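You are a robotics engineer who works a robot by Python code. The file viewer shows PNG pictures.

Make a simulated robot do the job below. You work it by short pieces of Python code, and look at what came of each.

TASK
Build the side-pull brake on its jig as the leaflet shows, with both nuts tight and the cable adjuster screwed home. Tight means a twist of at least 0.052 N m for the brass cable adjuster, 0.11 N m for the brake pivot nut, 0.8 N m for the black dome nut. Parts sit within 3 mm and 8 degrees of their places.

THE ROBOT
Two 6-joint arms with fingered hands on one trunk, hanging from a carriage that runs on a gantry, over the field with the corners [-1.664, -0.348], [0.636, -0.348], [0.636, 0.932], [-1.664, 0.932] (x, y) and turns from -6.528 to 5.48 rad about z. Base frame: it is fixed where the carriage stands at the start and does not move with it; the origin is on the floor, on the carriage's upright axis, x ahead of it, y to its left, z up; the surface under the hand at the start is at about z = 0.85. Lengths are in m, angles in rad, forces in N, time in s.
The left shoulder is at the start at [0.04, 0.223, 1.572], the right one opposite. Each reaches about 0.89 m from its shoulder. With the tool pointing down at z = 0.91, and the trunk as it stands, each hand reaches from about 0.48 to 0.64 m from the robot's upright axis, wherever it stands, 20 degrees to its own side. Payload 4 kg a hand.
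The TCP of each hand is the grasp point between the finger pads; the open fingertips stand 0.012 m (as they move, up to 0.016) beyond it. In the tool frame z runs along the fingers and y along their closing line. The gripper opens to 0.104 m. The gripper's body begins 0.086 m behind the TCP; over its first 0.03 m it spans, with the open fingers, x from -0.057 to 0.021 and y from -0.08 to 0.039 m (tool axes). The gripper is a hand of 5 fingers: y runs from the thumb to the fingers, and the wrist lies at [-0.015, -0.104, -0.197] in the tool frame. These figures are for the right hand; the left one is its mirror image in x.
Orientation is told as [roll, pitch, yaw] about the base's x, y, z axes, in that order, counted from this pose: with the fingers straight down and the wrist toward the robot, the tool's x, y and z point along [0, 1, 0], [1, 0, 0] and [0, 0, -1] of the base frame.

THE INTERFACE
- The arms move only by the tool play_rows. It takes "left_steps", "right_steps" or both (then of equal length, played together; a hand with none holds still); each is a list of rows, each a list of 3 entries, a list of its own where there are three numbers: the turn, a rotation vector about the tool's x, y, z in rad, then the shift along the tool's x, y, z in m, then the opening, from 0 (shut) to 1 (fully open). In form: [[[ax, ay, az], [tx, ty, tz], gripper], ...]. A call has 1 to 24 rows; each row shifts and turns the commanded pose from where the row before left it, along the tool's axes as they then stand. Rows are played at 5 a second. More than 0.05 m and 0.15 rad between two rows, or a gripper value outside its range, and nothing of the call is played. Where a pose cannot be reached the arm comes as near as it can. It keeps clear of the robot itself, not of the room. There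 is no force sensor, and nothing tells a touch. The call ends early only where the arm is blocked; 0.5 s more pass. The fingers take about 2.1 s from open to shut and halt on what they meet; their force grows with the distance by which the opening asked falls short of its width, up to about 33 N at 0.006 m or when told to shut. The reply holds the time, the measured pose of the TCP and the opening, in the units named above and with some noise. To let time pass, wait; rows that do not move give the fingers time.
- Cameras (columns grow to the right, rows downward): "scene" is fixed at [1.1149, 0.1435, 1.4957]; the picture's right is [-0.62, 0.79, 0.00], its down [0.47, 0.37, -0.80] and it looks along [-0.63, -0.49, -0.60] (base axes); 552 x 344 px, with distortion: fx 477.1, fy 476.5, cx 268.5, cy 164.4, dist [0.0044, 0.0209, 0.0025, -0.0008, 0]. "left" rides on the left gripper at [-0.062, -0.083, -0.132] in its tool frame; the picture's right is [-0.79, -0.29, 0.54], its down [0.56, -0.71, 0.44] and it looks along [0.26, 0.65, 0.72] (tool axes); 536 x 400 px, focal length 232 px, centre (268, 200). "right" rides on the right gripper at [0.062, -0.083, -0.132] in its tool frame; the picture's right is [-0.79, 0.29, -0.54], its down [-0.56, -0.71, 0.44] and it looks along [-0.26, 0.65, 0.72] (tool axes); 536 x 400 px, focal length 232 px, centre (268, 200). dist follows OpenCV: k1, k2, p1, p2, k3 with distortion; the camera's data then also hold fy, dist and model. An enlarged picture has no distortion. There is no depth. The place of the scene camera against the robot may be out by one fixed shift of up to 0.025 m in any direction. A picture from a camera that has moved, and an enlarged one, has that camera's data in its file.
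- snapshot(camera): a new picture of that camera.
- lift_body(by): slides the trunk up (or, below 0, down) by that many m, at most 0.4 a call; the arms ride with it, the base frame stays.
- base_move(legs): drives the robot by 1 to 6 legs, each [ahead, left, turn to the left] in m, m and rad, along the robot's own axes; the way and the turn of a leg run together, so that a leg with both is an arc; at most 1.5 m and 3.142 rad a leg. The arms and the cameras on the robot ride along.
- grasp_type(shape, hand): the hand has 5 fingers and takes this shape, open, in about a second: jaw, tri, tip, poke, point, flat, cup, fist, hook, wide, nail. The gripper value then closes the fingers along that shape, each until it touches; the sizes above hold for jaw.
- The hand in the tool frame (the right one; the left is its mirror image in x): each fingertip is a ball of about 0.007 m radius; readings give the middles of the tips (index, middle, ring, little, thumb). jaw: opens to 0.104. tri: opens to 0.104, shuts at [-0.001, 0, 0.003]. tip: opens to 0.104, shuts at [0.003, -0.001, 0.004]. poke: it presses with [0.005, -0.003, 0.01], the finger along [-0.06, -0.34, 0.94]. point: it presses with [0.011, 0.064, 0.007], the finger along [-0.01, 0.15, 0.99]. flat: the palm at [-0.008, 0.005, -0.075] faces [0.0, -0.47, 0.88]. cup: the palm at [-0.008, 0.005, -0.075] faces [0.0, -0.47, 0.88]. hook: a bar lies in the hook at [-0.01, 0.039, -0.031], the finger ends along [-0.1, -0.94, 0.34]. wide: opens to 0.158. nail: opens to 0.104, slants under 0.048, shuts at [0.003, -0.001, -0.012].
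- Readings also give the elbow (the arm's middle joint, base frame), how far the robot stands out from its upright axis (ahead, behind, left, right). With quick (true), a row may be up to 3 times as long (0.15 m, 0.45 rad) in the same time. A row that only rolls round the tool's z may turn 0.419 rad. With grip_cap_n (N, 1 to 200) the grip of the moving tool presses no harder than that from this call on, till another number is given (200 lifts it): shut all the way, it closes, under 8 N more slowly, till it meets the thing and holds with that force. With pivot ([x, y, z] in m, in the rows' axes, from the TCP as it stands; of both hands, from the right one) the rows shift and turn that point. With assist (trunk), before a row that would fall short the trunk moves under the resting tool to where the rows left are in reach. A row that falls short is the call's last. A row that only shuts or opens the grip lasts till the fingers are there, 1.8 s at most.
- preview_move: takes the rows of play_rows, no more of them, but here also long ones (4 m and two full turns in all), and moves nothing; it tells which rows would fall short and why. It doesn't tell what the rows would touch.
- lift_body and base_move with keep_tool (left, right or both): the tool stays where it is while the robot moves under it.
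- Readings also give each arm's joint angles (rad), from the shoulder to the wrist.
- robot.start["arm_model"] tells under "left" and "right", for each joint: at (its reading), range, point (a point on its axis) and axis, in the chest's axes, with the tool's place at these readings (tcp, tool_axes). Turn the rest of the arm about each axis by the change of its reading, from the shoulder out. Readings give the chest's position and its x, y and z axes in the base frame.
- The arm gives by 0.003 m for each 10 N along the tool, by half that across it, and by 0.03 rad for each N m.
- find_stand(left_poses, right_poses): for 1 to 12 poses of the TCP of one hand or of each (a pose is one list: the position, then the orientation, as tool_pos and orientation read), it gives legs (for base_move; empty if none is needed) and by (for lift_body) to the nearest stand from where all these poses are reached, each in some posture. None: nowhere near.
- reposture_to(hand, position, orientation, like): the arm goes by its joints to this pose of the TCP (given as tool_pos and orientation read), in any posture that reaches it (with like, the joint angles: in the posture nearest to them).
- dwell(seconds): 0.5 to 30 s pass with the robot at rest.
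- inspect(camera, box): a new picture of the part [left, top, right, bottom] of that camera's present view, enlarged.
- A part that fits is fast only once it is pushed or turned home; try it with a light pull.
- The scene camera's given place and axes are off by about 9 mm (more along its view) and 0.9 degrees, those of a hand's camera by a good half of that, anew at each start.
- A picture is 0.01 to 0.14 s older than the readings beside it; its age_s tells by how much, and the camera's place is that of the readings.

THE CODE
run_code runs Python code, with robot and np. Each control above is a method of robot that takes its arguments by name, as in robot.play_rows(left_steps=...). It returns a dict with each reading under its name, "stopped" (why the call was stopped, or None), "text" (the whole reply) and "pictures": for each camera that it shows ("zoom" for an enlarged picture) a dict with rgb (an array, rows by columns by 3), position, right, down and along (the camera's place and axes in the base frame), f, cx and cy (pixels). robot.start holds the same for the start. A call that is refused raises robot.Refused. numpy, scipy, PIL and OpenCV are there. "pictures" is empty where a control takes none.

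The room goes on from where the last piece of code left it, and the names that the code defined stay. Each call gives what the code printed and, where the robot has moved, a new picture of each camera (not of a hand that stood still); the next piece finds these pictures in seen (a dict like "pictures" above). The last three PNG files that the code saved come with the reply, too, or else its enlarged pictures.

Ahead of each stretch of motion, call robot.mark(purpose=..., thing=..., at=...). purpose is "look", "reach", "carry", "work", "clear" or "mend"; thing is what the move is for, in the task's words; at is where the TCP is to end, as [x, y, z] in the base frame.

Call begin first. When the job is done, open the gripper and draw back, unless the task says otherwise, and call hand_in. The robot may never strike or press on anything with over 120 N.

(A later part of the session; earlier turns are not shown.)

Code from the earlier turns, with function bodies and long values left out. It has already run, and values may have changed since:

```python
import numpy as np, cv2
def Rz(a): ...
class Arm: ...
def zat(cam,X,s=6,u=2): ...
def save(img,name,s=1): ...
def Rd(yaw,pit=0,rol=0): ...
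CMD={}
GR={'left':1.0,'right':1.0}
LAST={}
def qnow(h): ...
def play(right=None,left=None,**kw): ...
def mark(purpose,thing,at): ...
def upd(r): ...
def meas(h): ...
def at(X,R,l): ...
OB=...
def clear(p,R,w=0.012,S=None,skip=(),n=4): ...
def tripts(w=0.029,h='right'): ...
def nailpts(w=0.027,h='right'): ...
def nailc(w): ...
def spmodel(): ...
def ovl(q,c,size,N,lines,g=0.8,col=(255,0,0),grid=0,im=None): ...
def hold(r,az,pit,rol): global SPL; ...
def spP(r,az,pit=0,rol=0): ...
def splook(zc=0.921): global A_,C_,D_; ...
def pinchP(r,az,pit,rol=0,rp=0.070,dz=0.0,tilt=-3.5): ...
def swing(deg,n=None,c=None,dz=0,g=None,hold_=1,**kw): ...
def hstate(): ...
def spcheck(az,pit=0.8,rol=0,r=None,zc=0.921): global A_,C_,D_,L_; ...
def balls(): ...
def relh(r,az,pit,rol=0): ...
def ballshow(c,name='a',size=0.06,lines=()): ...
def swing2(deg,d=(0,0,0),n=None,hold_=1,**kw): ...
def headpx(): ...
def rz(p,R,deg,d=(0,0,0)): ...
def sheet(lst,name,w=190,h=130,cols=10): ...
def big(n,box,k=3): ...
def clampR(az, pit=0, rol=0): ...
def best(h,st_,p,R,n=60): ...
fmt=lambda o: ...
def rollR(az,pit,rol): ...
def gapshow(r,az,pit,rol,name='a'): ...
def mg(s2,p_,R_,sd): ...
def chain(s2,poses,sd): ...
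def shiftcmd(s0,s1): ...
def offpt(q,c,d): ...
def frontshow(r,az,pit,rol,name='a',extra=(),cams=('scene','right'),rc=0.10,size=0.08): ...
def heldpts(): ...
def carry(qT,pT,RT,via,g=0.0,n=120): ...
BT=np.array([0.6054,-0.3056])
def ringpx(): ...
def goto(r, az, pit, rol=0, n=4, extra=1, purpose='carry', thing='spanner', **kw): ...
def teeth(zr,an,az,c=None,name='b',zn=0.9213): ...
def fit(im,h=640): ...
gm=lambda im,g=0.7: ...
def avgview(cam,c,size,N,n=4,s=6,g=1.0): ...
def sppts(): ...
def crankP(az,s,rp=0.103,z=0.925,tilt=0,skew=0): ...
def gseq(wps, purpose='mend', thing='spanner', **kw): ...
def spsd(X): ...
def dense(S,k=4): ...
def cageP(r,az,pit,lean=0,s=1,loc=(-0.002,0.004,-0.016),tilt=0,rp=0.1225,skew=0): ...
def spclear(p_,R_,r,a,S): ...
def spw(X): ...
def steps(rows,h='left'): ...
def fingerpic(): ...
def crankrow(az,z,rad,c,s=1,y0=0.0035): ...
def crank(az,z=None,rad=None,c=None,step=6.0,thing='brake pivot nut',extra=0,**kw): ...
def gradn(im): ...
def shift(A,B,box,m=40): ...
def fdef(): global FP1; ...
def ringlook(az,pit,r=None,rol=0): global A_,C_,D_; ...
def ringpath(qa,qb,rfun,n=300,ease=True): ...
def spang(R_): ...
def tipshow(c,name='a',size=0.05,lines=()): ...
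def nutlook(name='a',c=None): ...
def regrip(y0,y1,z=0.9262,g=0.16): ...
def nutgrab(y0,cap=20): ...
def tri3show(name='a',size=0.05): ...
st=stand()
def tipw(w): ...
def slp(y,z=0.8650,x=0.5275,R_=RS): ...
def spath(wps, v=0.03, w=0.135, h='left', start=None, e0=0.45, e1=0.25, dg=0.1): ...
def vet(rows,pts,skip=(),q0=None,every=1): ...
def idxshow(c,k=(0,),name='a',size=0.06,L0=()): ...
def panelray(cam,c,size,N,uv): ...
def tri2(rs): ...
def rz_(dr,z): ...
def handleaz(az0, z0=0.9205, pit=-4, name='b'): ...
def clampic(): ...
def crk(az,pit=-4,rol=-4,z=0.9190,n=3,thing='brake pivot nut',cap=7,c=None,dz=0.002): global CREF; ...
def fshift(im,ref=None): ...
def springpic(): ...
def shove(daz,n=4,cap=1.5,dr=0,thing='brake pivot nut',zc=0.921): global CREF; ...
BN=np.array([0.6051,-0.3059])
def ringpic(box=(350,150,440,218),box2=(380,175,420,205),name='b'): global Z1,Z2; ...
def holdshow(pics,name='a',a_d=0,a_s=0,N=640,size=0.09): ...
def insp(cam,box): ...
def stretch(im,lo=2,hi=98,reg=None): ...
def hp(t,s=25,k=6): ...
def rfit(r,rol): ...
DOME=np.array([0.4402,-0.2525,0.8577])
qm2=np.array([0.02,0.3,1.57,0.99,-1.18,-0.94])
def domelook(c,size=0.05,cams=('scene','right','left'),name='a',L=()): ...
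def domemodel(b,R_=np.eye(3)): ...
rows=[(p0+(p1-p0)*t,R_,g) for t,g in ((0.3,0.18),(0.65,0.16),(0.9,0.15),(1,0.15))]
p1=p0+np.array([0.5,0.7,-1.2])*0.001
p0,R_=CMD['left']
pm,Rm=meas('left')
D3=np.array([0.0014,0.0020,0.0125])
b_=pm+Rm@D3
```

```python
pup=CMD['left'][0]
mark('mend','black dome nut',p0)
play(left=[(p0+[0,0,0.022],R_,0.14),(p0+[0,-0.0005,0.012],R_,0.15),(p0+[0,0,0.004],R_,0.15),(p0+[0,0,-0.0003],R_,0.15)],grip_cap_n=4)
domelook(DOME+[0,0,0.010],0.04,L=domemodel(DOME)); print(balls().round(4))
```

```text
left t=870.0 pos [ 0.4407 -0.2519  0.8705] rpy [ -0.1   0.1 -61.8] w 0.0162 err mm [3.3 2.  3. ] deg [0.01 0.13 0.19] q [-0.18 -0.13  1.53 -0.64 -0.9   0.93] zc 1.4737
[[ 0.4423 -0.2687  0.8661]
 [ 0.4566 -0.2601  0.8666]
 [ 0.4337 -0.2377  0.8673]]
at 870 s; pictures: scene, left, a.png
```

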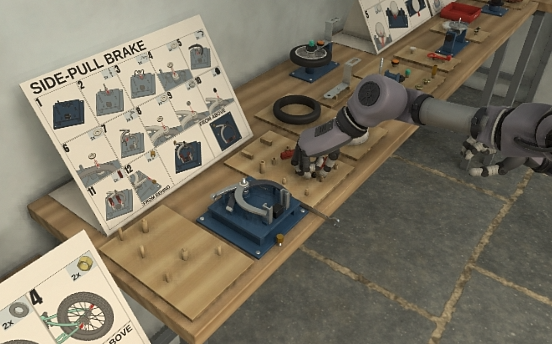

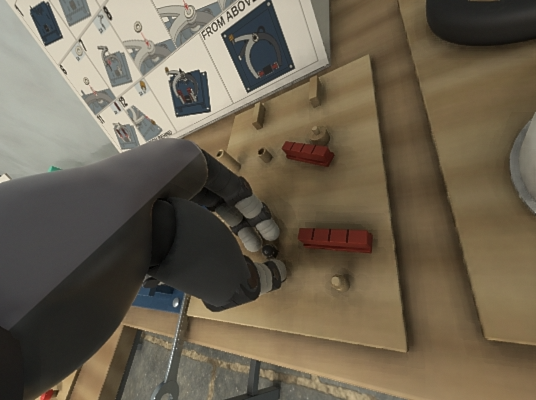

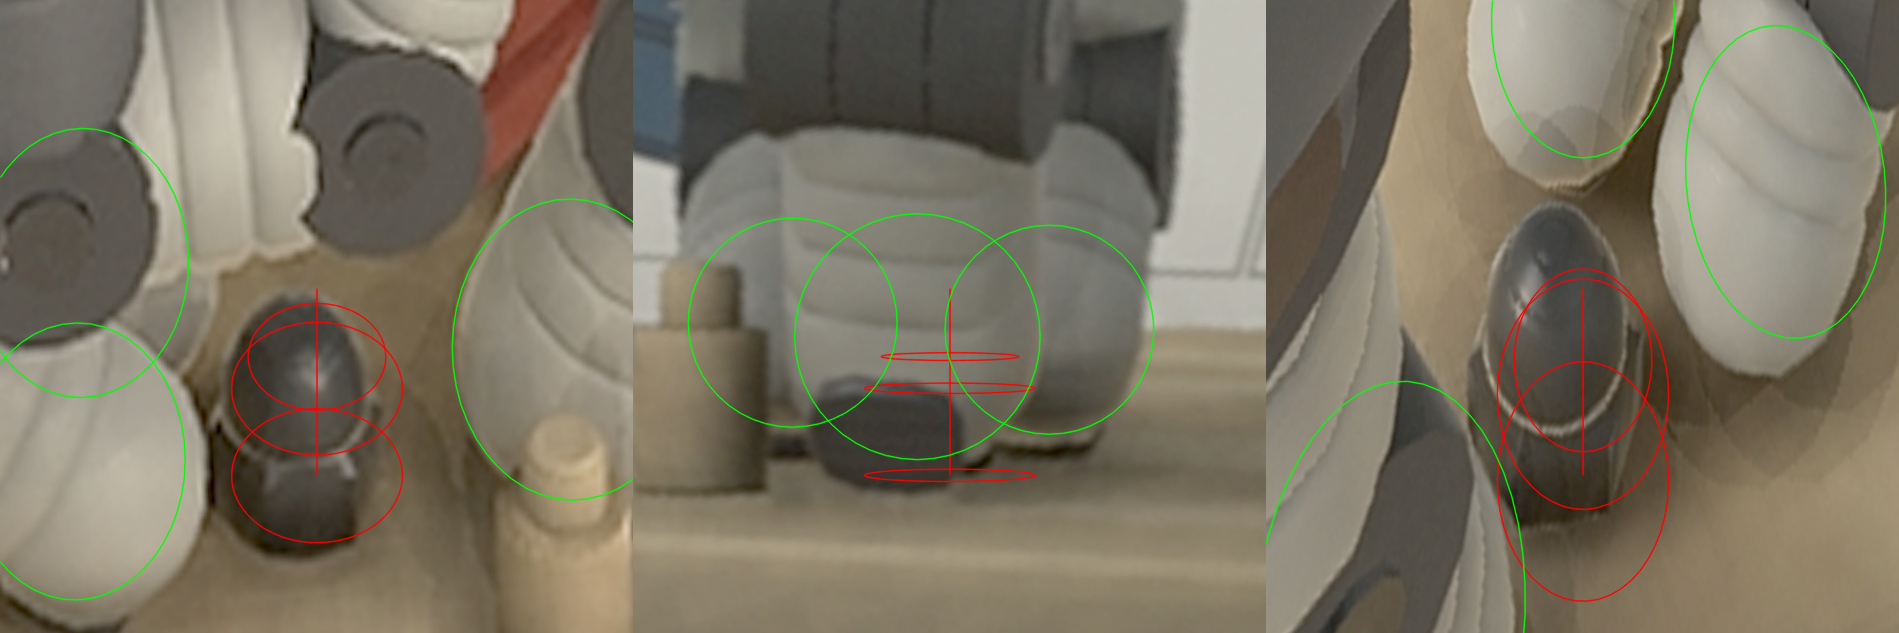

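```python
p1=CMD['left'][0]+[0,0,-0.0005]
play(left=[(p1,R_,0.08)]+[(p1,R_,0.0)]*4,grip_cap_n=4)
print(LAST['left_width'],[LAST['left_fingertips'][i] for i in (0,1,4)])
mark('carry','black dome nut',np.r_[BN,0.940])
play(left=[(p1+[0,0,d*0.001],R_,0.0) for d in (2,7,14,20,23)],grip_cap_n=4)
print(LAST['left_width'],[LAST['left_fingertips'][i] for i in (0,1,4)])
pm,Rm=meas('left'); b_=pm+Rm@D3
domelook(b_+[0,0,0.002],0.05,L=domemodel(b_))
```

```text
left t=871.8 pos [ 0.4404 -0.252   0.869 ] rpy [ -0.1   0.1 -61.8] w 0.0134 err mm [3.  1.9 2. ] deg [0.01 0.15 0.19] q [-0.18 -0.13  1.53 -0.64 -0.9   0.93] zc 1.4736
0.0134 [[-0.0056, 0.0103, 0.0034], [0.0099, 0.0108, 0.0034], [0.0005, -0.01, 0.0009]]
left t=873.7 pos [ 0.4388 -0.2533  0.8911] rpy [ -0.1   0.1 -61.8] w 0.0 err mm [1.4 0.6 1.1] deg [0.01 0.14 0.18] q [-0.18 -0.14  1.62 -0.62 -0.96  0.87] zc 1.4736
0.0 [[-0.0065, 0.0051, 0.004], [0.0103, 0.0048, 0.0047], [0.0007, -0.0061, 0.0034]]
at 874 s; pictures: scene, left, a.png
```

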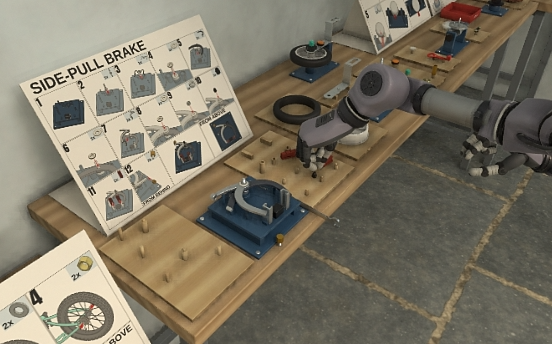

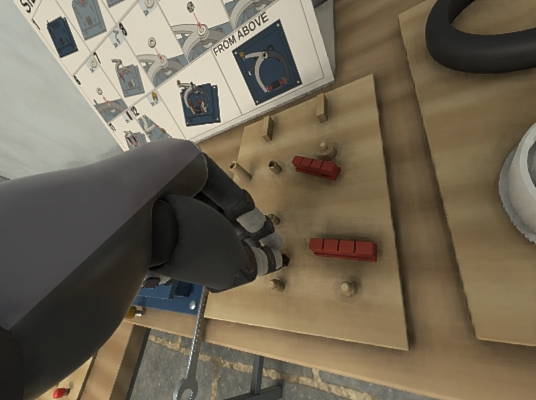

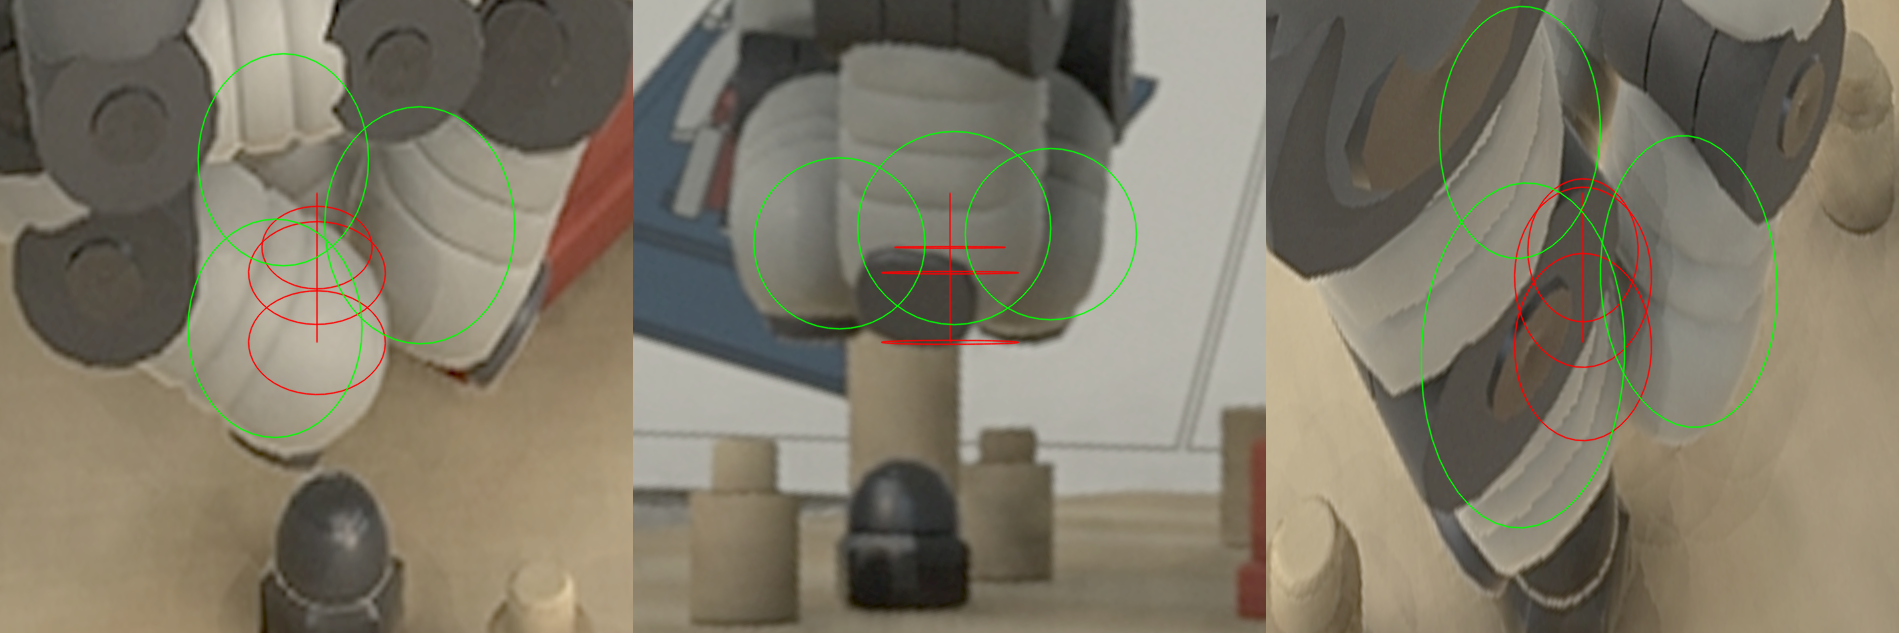

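```python
c_=b_+[0,0,0.002]
oR,dR=panelray('right',c_,0.05,633,(909-633,500)); oS,dS=panelray('scene',c_,0.05,633,(333,545))
A=np.array([[-dR[1],dR[0]],[-dS[1],dS[0]]]); xy=np.linalg.solve(A,[A[0]@oR[:2],A[1]@oS[:2]]); print(xy.round(4))
DOME=np.r_[xy,0.8577]
for yaw in (-52,-56,-60,-100,-108,-116):
    Rn=Rd(yaw); p_=at(DOME+[0,0,0.0008],Rn,nailc(0.015)); m_,q_=mg(st,p_,Rn,qnow('left')); m2,_=mg(st,p_+[0,0,0.03],Rn,q_)
    print(yaw,p_.round(4),round(m_,3),round(m2,3),clear(p_,Rn,S=nailpts(0.015,'left'),skip=('dome','boards','table','spanner'),n=3))
print(clear(CMD['left'][0]+[0.005,0,0.025],R_,S=tripts(0.104,'left'),skip=('spanner',),n=3), mg(st,CMD['left'][0]+[0.005,0,0.025],R_,qnow('left'))[0])
```

```text
[ 0.4431 -0.2517]
-52 [ 0.4468 -0.2505  0.8542] 0.039 0.021 [(-2.0, 'peg5', 3), (-0.0, 'peg2', 14), (19.3, 'peg1', 46)]
-56 [ 0.4469 -0.2507  0.8542] 0.049 0.032 [(-3.6, 'peg5', 3), (-1.2, 'peg2', 15), (19.6, 'peg4', 33)]
-60 [ 0.447  -0.251   0.8542] 0.06 0.044 [(-4.6, 'peg5', 3), (-2.6, 'peg2', 15), (20.0, 'peg4', 33)]
-100 [ 0.4465 -0.2537  0.8542] 0.215 0.219 [(-7.2, 'peg2', 15), (3.2, 'peg5', 33), (15.6, 'pad1', 2)]
-108 [ 0.4461 -0.2541  0.8542] 0.257 0.265 [(-4.4, 'peg2', 15), (4.7, 'peg5', 33), (12.0, 'pad1', 2)]
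-116 [ 0.4458 -0.2545  0.8542] 0.299 0.311 [(-1.6, 'peg2', 15), (7.1, 'peg5', 35), (8.2, 'pad1', 3)]
[(36.3, 'peg5', 0), (37.6, 'peg4', 13), (42.5, 'tube1', 0)] 0.022847312396891
at 874 s; pictures: 4260_zoom.png, 4262_zoom.png
```

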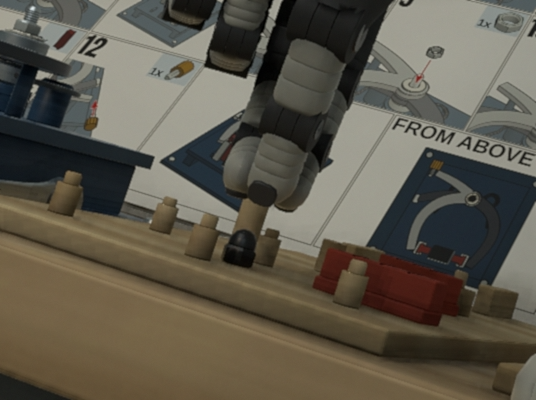

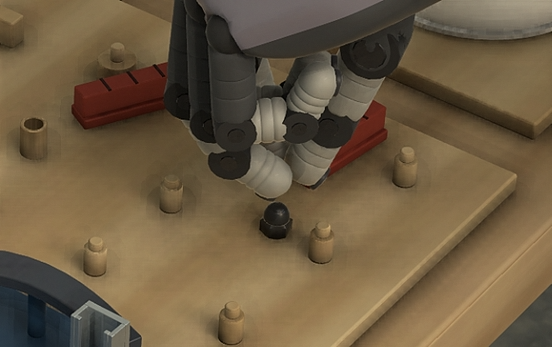

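```python
for yaw in range(-120,-200,-8):
    Rn=Rd(yaw); p_=at(DOME+[0,0,0.0008],Rn,nailc(0.015)); m_,q_=mg(st,p_,Rn,qm2)
    print(yaw,(yaw-16-55.6+30)%60-30,round(m_,3),clear(p_,Rn,S=nailpts(0.016,'left'),skip=('dome','boards','table','spanner'),n=3))
for k in OB:
    if k.startswith(('peg','tube')):
        try: print(k,[np.round(c.cell_contents,4).tolist() if not callable(c.cell_contents) else None for c in OB[k].__closure__])
        except Exception as e: print(k,OB[k])
```

```text
-120 -11.599999999999994 0.319 [(-0.2, 'peg2', 15), (6.0, 'pad1', 3), (8.2, 'peg5', 35)]
-128 -19.599999999999994 0.358 [(1.6, 'pad1', 3), (2.5, 'peg2', 15), (9.0, 'peg5', 46)]
-136 -27.599999999999994 0.392 [(-2.9, 'pad1', 3), (4.6, 'peg2', 14), (10.3, 'peg5', 46)]
-144 24.400000000000006 0.42 [(-7.0, 'pad1', 3), (6.7, 'peg2', 14), (11.1, 'peg5', 48)]
-152 16.400000000000006 0.439 [(-7.9, 'pad1', 3), (8.7, 'peg2', 14), (10.5, 'peg1', 19)]
-160 8.400000000000006 0.451 [(-7.9, 'pad1', 3), (10.6, 'peg2', 14), (11.5, 'peg1', 19)]
-168 0.4000000000000057 0.455 [(-5.8, 'pad1', 3), (12.4, 'peg2', 14), (14.1, 'peg1', 19)]
-176 -7.599999999999994 0.452 [(-1.3, 'pad1', 3), (12.4, 'peg3', 6), (14.2, 'peg2', 14)]
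-184 -15.599999999999994 0.443 [(3.1, 'pad1', 3), (9.6, 'peg3', 6), (13.7, 'peg2', 0)]
-192 -23.600000000000023 0.428 [(4.1, 'pad1', 33), (8.3, 'peg3', 6), (11.7, 'peg2', 0)]
peg1 [0.004, 0.5007, -0.231, 0.872]
peg2 [0.004, 0.4458, -0.2312, 0.872]
peg3 [0.004, 0.3907, -0.2314, 0.872]
peg4 [0.004, 0.5003, -0.2878, 0.872]
peg5 [0.004, 0.4553, -0.2884, 0.872]
tube1 [0.005, 0.461, -0.3455, 0.872]
tube2 [0.005, 0.5008, -0.346, 0.888]
at 874 s; pictures: none, as the robot has not moved
```

```python
YN=-181; RN=Rd(YN); pn=at(DOME+[0,0,0.0008],RN,nailc(0.015)); print(pn)
pc,Rc_=CMD['left']
rows=spath([(pc+[0.004,0,0.018],Rd(-75),0.0),(pn+[0.002,0,0.066],Rd(-120),0.0)],v=0.02)
vet(rows,lambda g:tripts(g*0.1,'left'),skip=('spanner',))
mark('mend','black dome nut',pn); play(left=rows)
upd(robot.grasp_type(shape='nail',hand='left')); GR['left']=1.0
OFFN=np.array([0.0015,0.0015,0.002])
rows=spath([(pn-OFFN+[0.001,0,0.058],Rd(-150),0.5),(pn-OFFN+[0,0,0.042],Rd(-176),0.16),(pn-OFFN+[0,0,0.018],RN,0.15)],v=0.018,dg=0.1)
vet(rows,lambda g:nailpts(min(g*0.104,0.05),'left'),skip=('spanner','dome'))
play(left=rows)
def plain(c,size=0.05,cams=('scene','right','left'),name='a',L=(),g=0.6):
    N=1900//len(cams); save(np.hstack([ovl(zat(cam,c,6 if cam!='left' else 4,2),c,size,N,list(L),g=g) for cam in cams]),name)
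pm,Rm=meas('left'); plain(DOME+[0,0,0.012],0.06,L=domemodel(DOME)+[np.array([pm+Rm@nailc(0),pm+Rm@nailc(0)-[0,0,0.02]])]); print(LAST['left_fingertips'])
```

```text
[ 0.4416 -0.2553  0.8542]
10 rows, step [0.01  0.127] min margin 0.03 q end [-0.22  0.17  1.87  0.36 -1.03 -0.32]
  clear [(15.4, 'dome'), (24.7, 'dome'), (29.3, 'peg2'), (32.3, 'peg2'), (34.8, 'peg2'), (36.8, 'peg2'), (38.3, 'peg2'), (39.2, 'peg2'), (39.5, 'peg2'), (39.6, 'peg2')]
left t=876.2 pos [ 0.4452 -0.2528  0.923 ] rpy [   0.4   -0.  -119.8] w 0.0 err mm [1.7 2.5 2.8] deg [-0.21 -0.3   0.17] q [-0.23  0.18  1.88  0.36 -1.03 -0.31] zc 1.4736
13 rows, step [0.013 0.122] min margin 0.36 q end [ 0.08  0.28  1.45  0.92 -1.45 -1.47]
  clear [(54.2, 'peg2'), (53.4, 'pad1'), (51.7, 'pad1'), (49.5, 'pad1'), (47.1, 'pad1'), (44.5, 'pad1'), (42.1, 'pad1'), (39.7, 'pad1'), (36.8, 'pad1'), (31.6, 'pad1'), (20.0, 'pad1'), (11.9, 'pad1'), (8.6, 'pad1')]
left t=880.2 pos [ 0.4425 -0.2545  0.8734] rpy [ -0.   -0.  179.2] w 0.0175 err mm [2.4 2.3 3.2] deg [0.04 0.02 0.24] q [ 0.08  0.29  1.45  0.94 -1.45 -1.47] zc 1.4736
[[-0.0068, 0.0128, -0.0121], [0.0094, -0.0043, -0.0479], [0.0257, -0.0072, -0.0557], [0.0422, -0.0098, -0.063], [-0.0011, -0.0181, -0.0134]]
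at 880 s; pictures: scene, left, a.png
```

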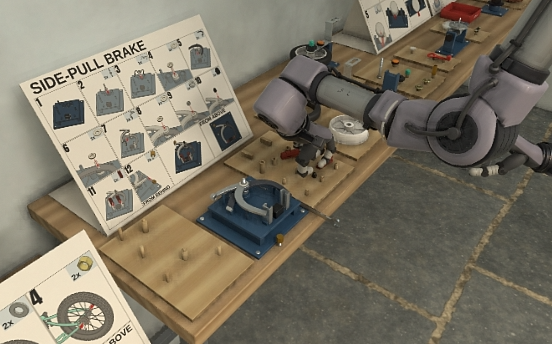

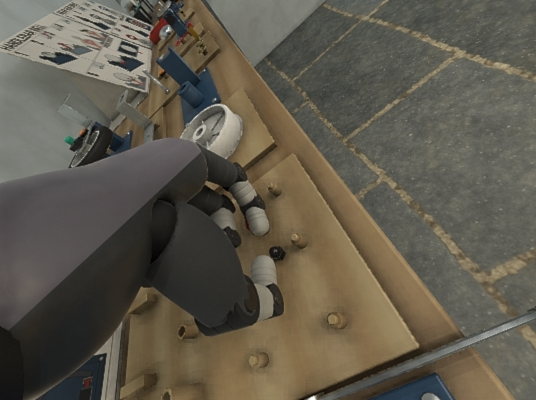

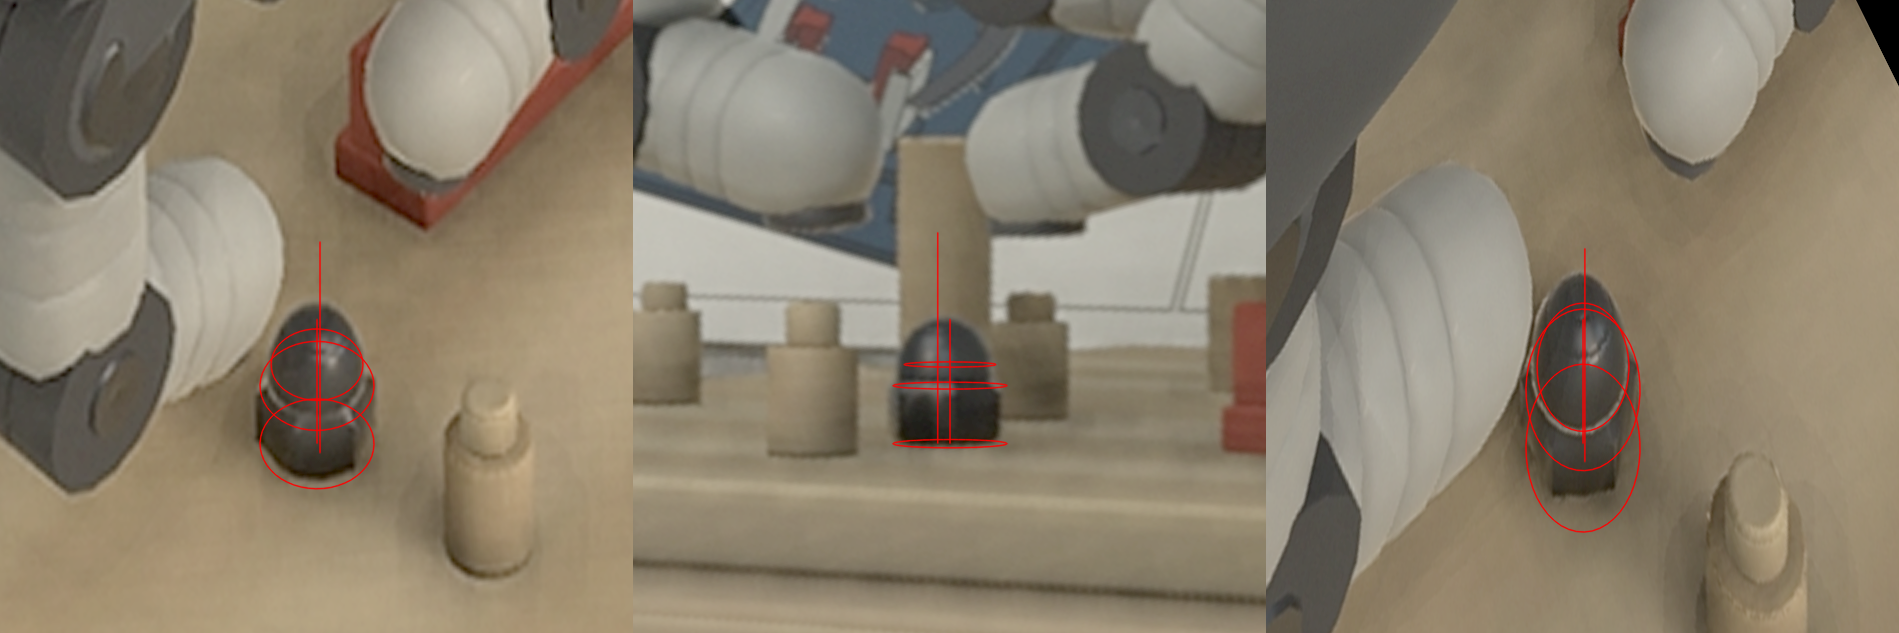

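```python
p0,R_=CMD['left']; d=np.array([-0.8,-2.2,-20.0])*0.001
play(left=[(p0+d*[tx,tx,tz],R_,0.145) for tx,tz in ((0.6,0.2),(1,0.55),(1,0.85),(1,1))],grip_cap_n=5)
pm,Rm=meas('left'); plain(DOME+[0,0,0.008],0.045,L=domemodel(DOME)+[np.array([pm+Rm@nailc(0),pm+Rm@nailc(0)+[0,0,0.02]])]); print(LAST['left_fingertips'])
```

```text
left t=881.4 pos [ 0.4412 -0.2566  0.8534] rpy [  0.    0.1 179.3] w 0.0163 err mm [1.9 2.4 3.2] deg [-0.   -0.08  0.27] q [ 0.11  0.27  1.36  0.92 -1.42 -1.52] zc 1.4737
[[-0.0066, 0.0142, -0.012], [0.0103, -0.0042, -0.0466], [0.0258, -0.0064, -0.0556], [0.0419, -0.0099, -0.0625], [-0.001, -0.0151, -0.0126]]
at 881 s; pictures: scene, left, a.png
```

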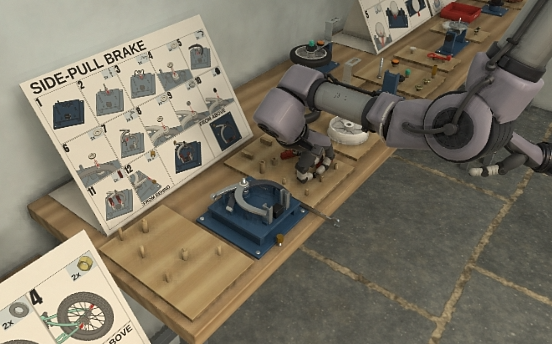

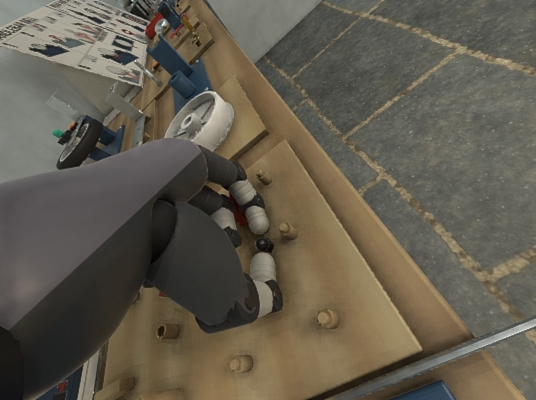

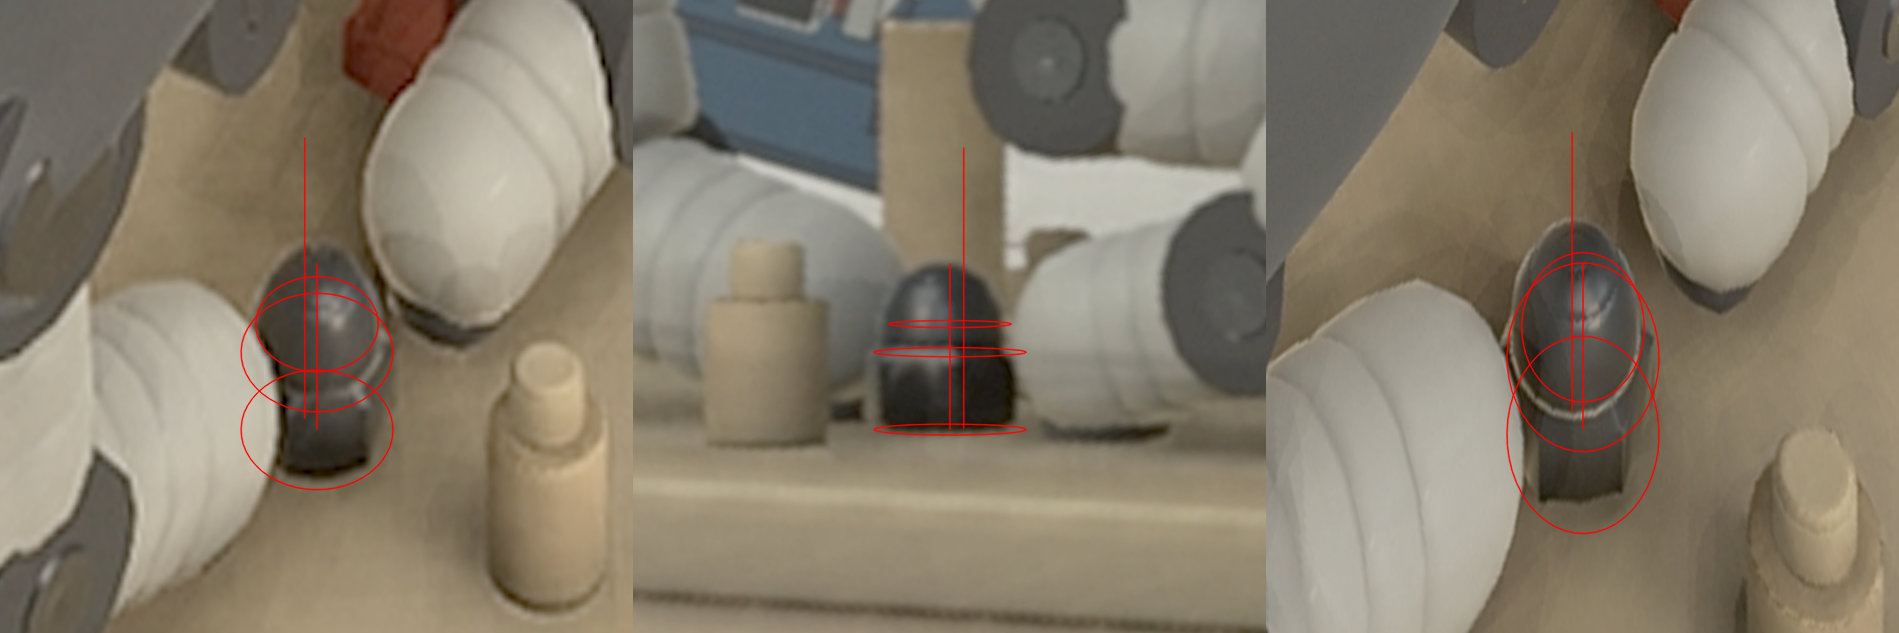

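```python
p0,R_=CMD['left']; p1=p0+np.array([0.4,0.2,-1.2])*0.001
YP=-100; NLD=np.array([-0.0039,-0.0020,-0.0040])
pb=at(np.r_[BT+[-0.0022,-0.0030],0.9345-0.0025],Rd(YP),NLD)
lift=[(p1+[0,0,d*0.001],R_,0.0) for d in (2,8,16,24)]
rows=spath([(p1+[0.012,-0.003,0.055],Rd(-170),0),(np.array([0.53,-0.282,0.938]),Rd(-138),0),(pb+[-0.006,0.002,0.006],Rd(YP-5),0),(pb,Rd(YP),0)],v=0.028,w=0.14,start=lift[-1],e0=0.6)
vet(lift+rows,lambda g:nailpts(0.008,'left'),skip=('spanner','dome'))
play(left=[(p1,R_,0.145)]+[(p1,R_,0.0)]*5,grip_cap_n=5)
print(LAST['left_width'],[LAST['left_fingertips'][i] for i in (0,4)])
mark('carry','black dome nut',pb); play(left=lift,grip_cap_n=5)
print(LAST['left_width'],[LAST['left_fingertips'][i] for i in (0,4)])
ft=np.array(LAST['left_fingertips']); held=np.linalg.norm(ft[0]-ft[4])>0.020
if held:
    play(left=rows,grip_cap_n=5); print(LAST['left_width'],[LAST['left_fingertips'][i] for i in (0,4)])
pm,Rm=meas('left'); b_=pm+Rm@NLD
plain(b_,0.04,L=domemodel(b_),cams=('scene','right'))
```

```text
16 rows, step [0.024 0.138] min margin 0.44 q end [-0.2   0.56  1.67  0.49 -0.82  0.11]
  clear [(-2.9, 'pad1'), (-2.1, 'pad1'), (3.5, 'pad1'), (10.6, 'pad1'), (25.8, 'pad1'), (45.3, 'peg2'), (51.2, 'darkarm'), (42.9, 'darkarm'), (39.5, 'darkarm'), (37.3, 'holderR'), (34.3, 'darkarm'), (31.6, 'bolt'), (19.1, 'bolt'), (13.2, 'bolt'), (9.2, 'bolt'), (6.4, 'bolt')]
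left t=883.1 pos [ 0.4419 -0.2564  0.8519] rpy [ -0.   -0.1 179.2] w 0.0082 err mm [2.2 2.4 2.9] deg [0.01 0.06 0.24] q [ 0.1   0.27  1.36  0.92 -1.41 -1.53] zc 1.4737
0.0082 [[-0.007, 0.0088, -0.0129], [-0.0001, -0.0117, -0.0141]]
left t=884.3 pos [ 0.4427 -0.2561  0.8738] rpy [ -0.    0.1 179.3] w 0.0065 err mm [3.  2.7 0.8] deg [ 0.   -0.09  0.26] q [ 0.08  0.29  1.46  0.93 -1.45 -1.46] zc 1.4736
0.0065 [[-0.0076, 0.0092, -0.0115], [-0.0003, -0.0105, -0.0145]]
left t=887.2 pos [ 0.6098 -0.309   0.9312] rpy [  0.    0.2 -99.8] w 0.0064 err mm [3.1 2.3 3.2] deg [ 0.19 -0.06  0.2 ] q [-0.2   0.58  1.68  0.5  -0.82  0.12] zc 1.4736
0.0064 [[-0.0076, 0.0092, -0.0115], [-0.0003, -0.0105, -0.0145]]
at 887 s; pictures: scene, left, a.png
```

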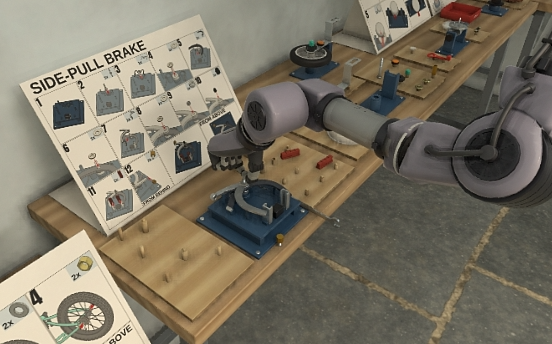

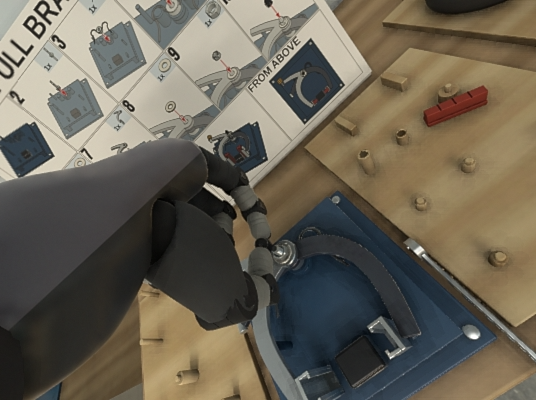

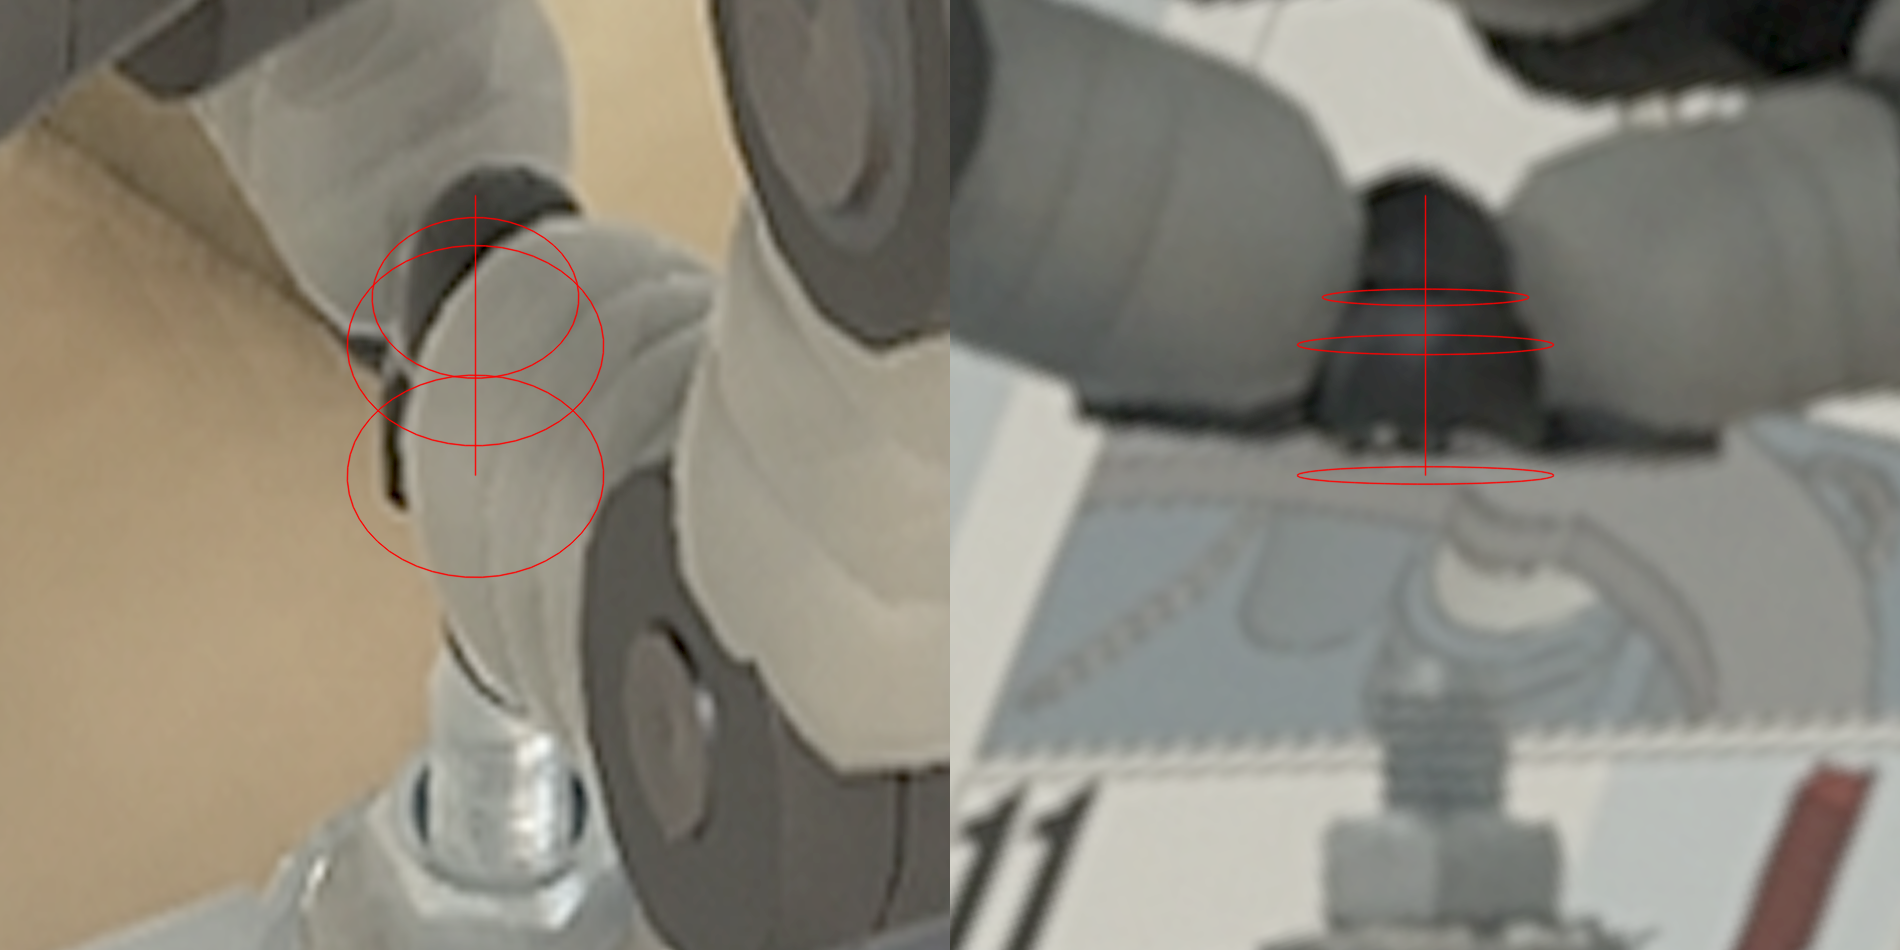

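```python
p0,R_=CMD['left']; d=np.array([-0.4,-0.8,-7.3])*0.001
play(left=[(p0+d*[tx,tx,tz],R_,0.0) for tx,tz in ((0.7,0.35),(1,0.8),(1,1))],grip_cap_n=5)
pm,Rm=meas('left'); b_=pm+Rm@NLD
plain(np.r_[BT,0.930],0.032,cams=('scene','right','left'))
```

```text
left t=888.1 pos [ 0.6084 -0.3096  0.9225] rpy [  0.    0.2 -99.9] w 0.0064 err mm [2.1 2.4 1.8] deg [ 0.18 -0.07  0.08] q [-0.19  0.56  1.65  0.49 -0.8   0.1 ] zc 1.4736
at 888 s; pictures: scene, left, a.png
```

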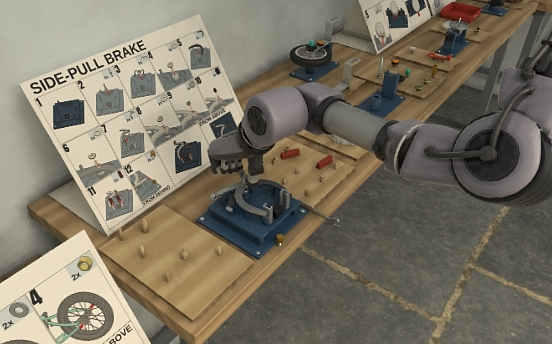

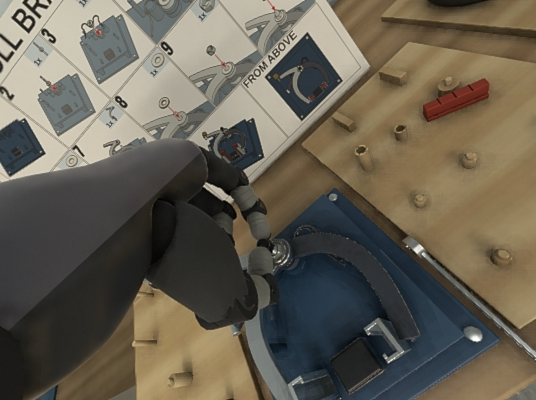

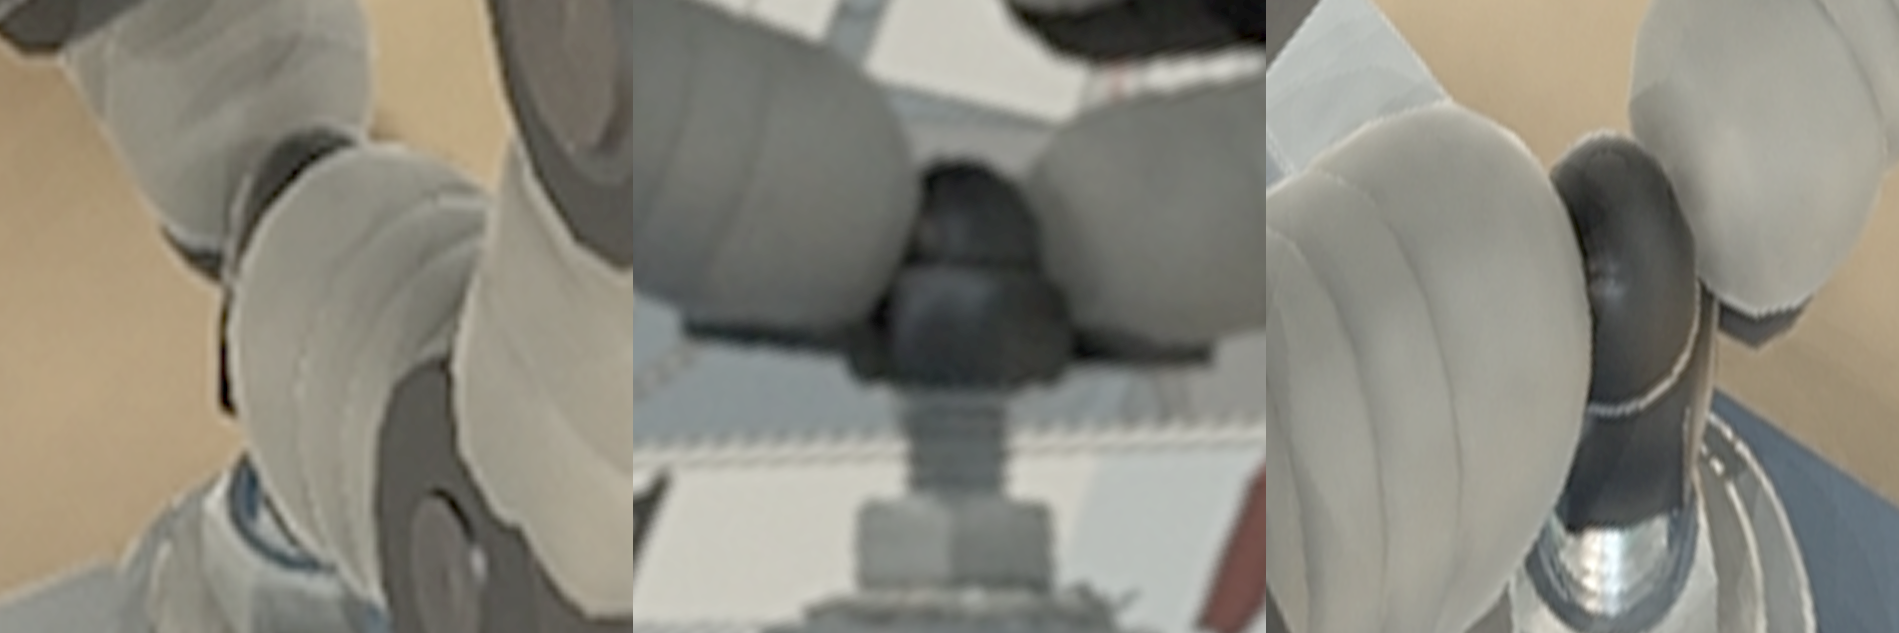

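```python
AXT=np.array([-0.0044,-0.0005,0.0])
def spin(dyaw,dz=0,g=None,step=9,d=(0,0),ax=None,purpose='work',thing='black dome nut',pre=0.0,**kw):
    ax=AXT if ax is None else ax; p,R=CMD['left']; c=p+R@ax; n=max(2,int(np.ceil(abs(dyaw)/step*1.12)))
    v=np.minimum(1,np.minimum(np.arange(1,n+1),np.arange(n,0,-1))/2.0+0.05); rows=[]
    for t in np.cumsum(v)/v.sum():
        R2=Rz(np.radians(dyaw*t))@R; rows.append((c+np.r_[np.array(d)*0.001*t,dz*0.001*t+pre*0.001*min(1,4*t)]-R2@ax,R2,GR['left'] if g is None else g))
    mark(purpose,thing,rows[-1][0]); play(left=rows,**kw)
spin(-55,dz=-0.2,pre=-1.2,grip_cap_n=5)
print(LAST['left_width'],[LAST['left_fingertips'][i] for i in (0,4)])
plain(np.r_[BT,0.930],0.032,cams=('scene','right','left'))
```

```text
left t=889.9 pos [ 0.6061 -0.312   0.9234] rpy [   0.3   -0.1 -155. ] w 0.007 err mm [2.7 3.  4.1] deg [-0.32 -0.05  0.02] q [ 0.07  0.68  1.36  1.29 -1.19 -1.22] zc 1.4737
0.007 [[-0.0076, 0.0092, -0.0115], [-0.0014, -0.0116, -0.0139]]
at 890 s; pictures: scene, left, a.png
```

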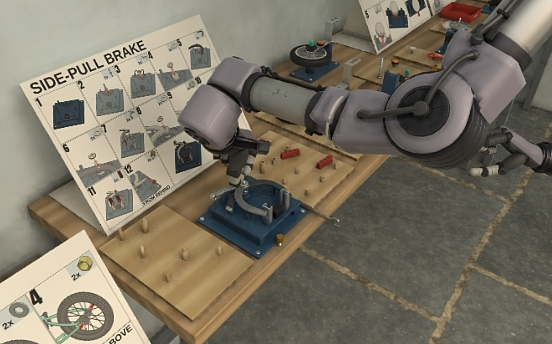

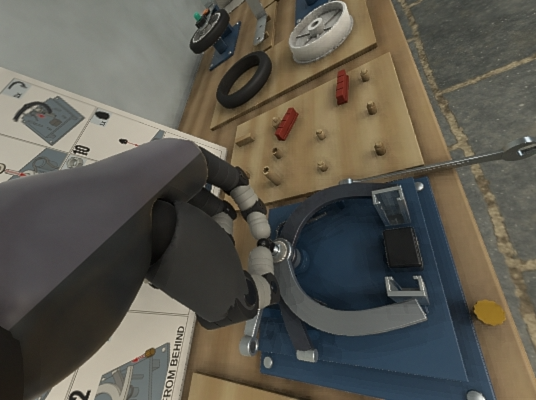

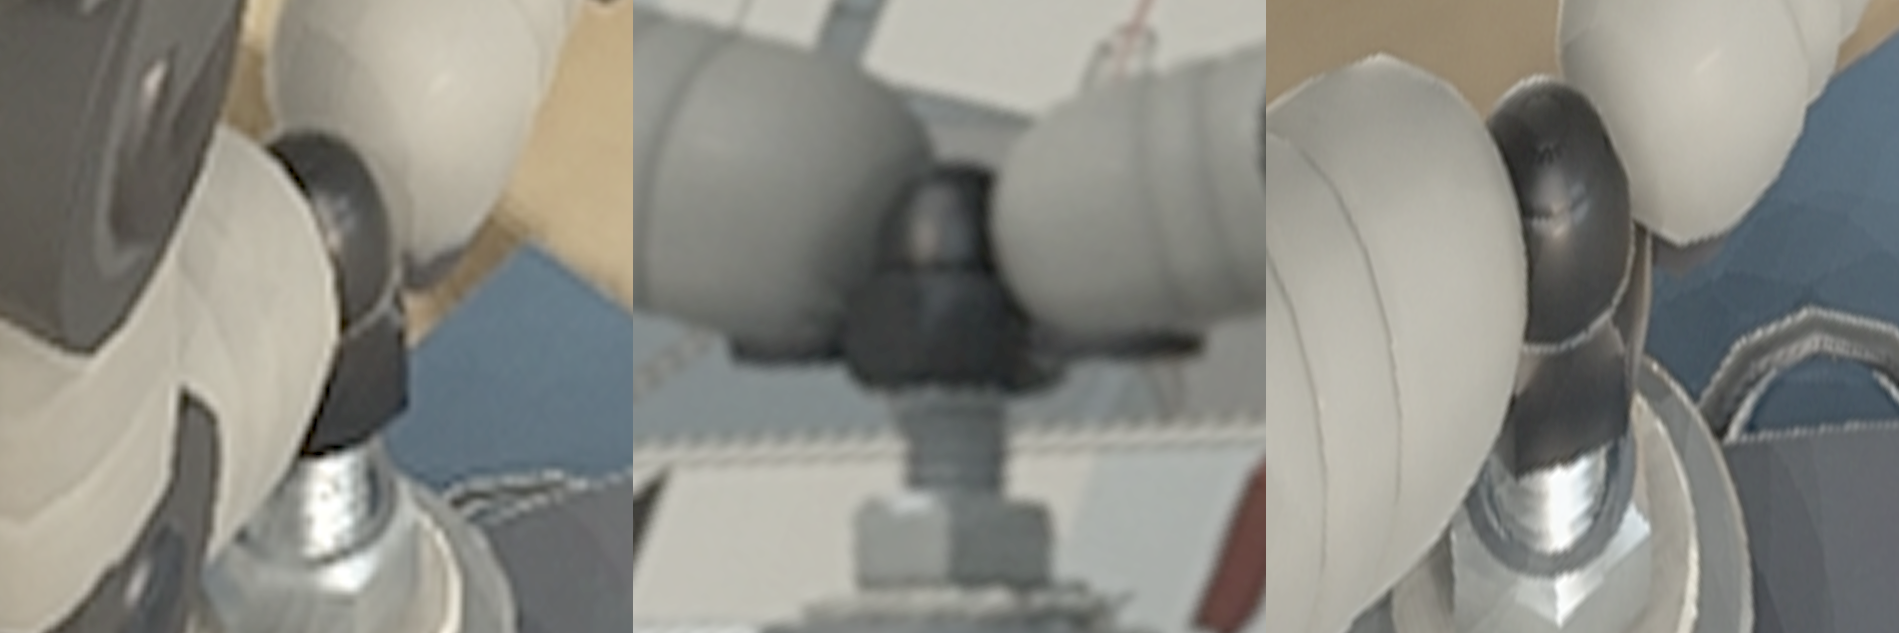

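```python
spin(-55,dz=-0.2,pre=-1.2,grip_cap_n=5)
print(LAST['left_width'],[LAST['left_fingertips'][i] for i in (0,4)])
plain(np.r_[BT,0.930],0.032,cams=('scene','right','left'))
```

```text
left t=891.6 pos [ 0.6021 -0.3124  0.9226] rpy [  0.2  -0.4 150.3] w 0.0071 err mm [2.7 2.  4.7] deg [-0.01  0.42  0.28] q [ 0.54  0.49  0.78  0.94 -1.8  -2.22] zc 1.4736
0.0071 [[-0.0076, 0.0092, -0.0115], [-0.0009, -0.0109, -0.013]]
at 892 s; pictures: scene, left, a.png
```

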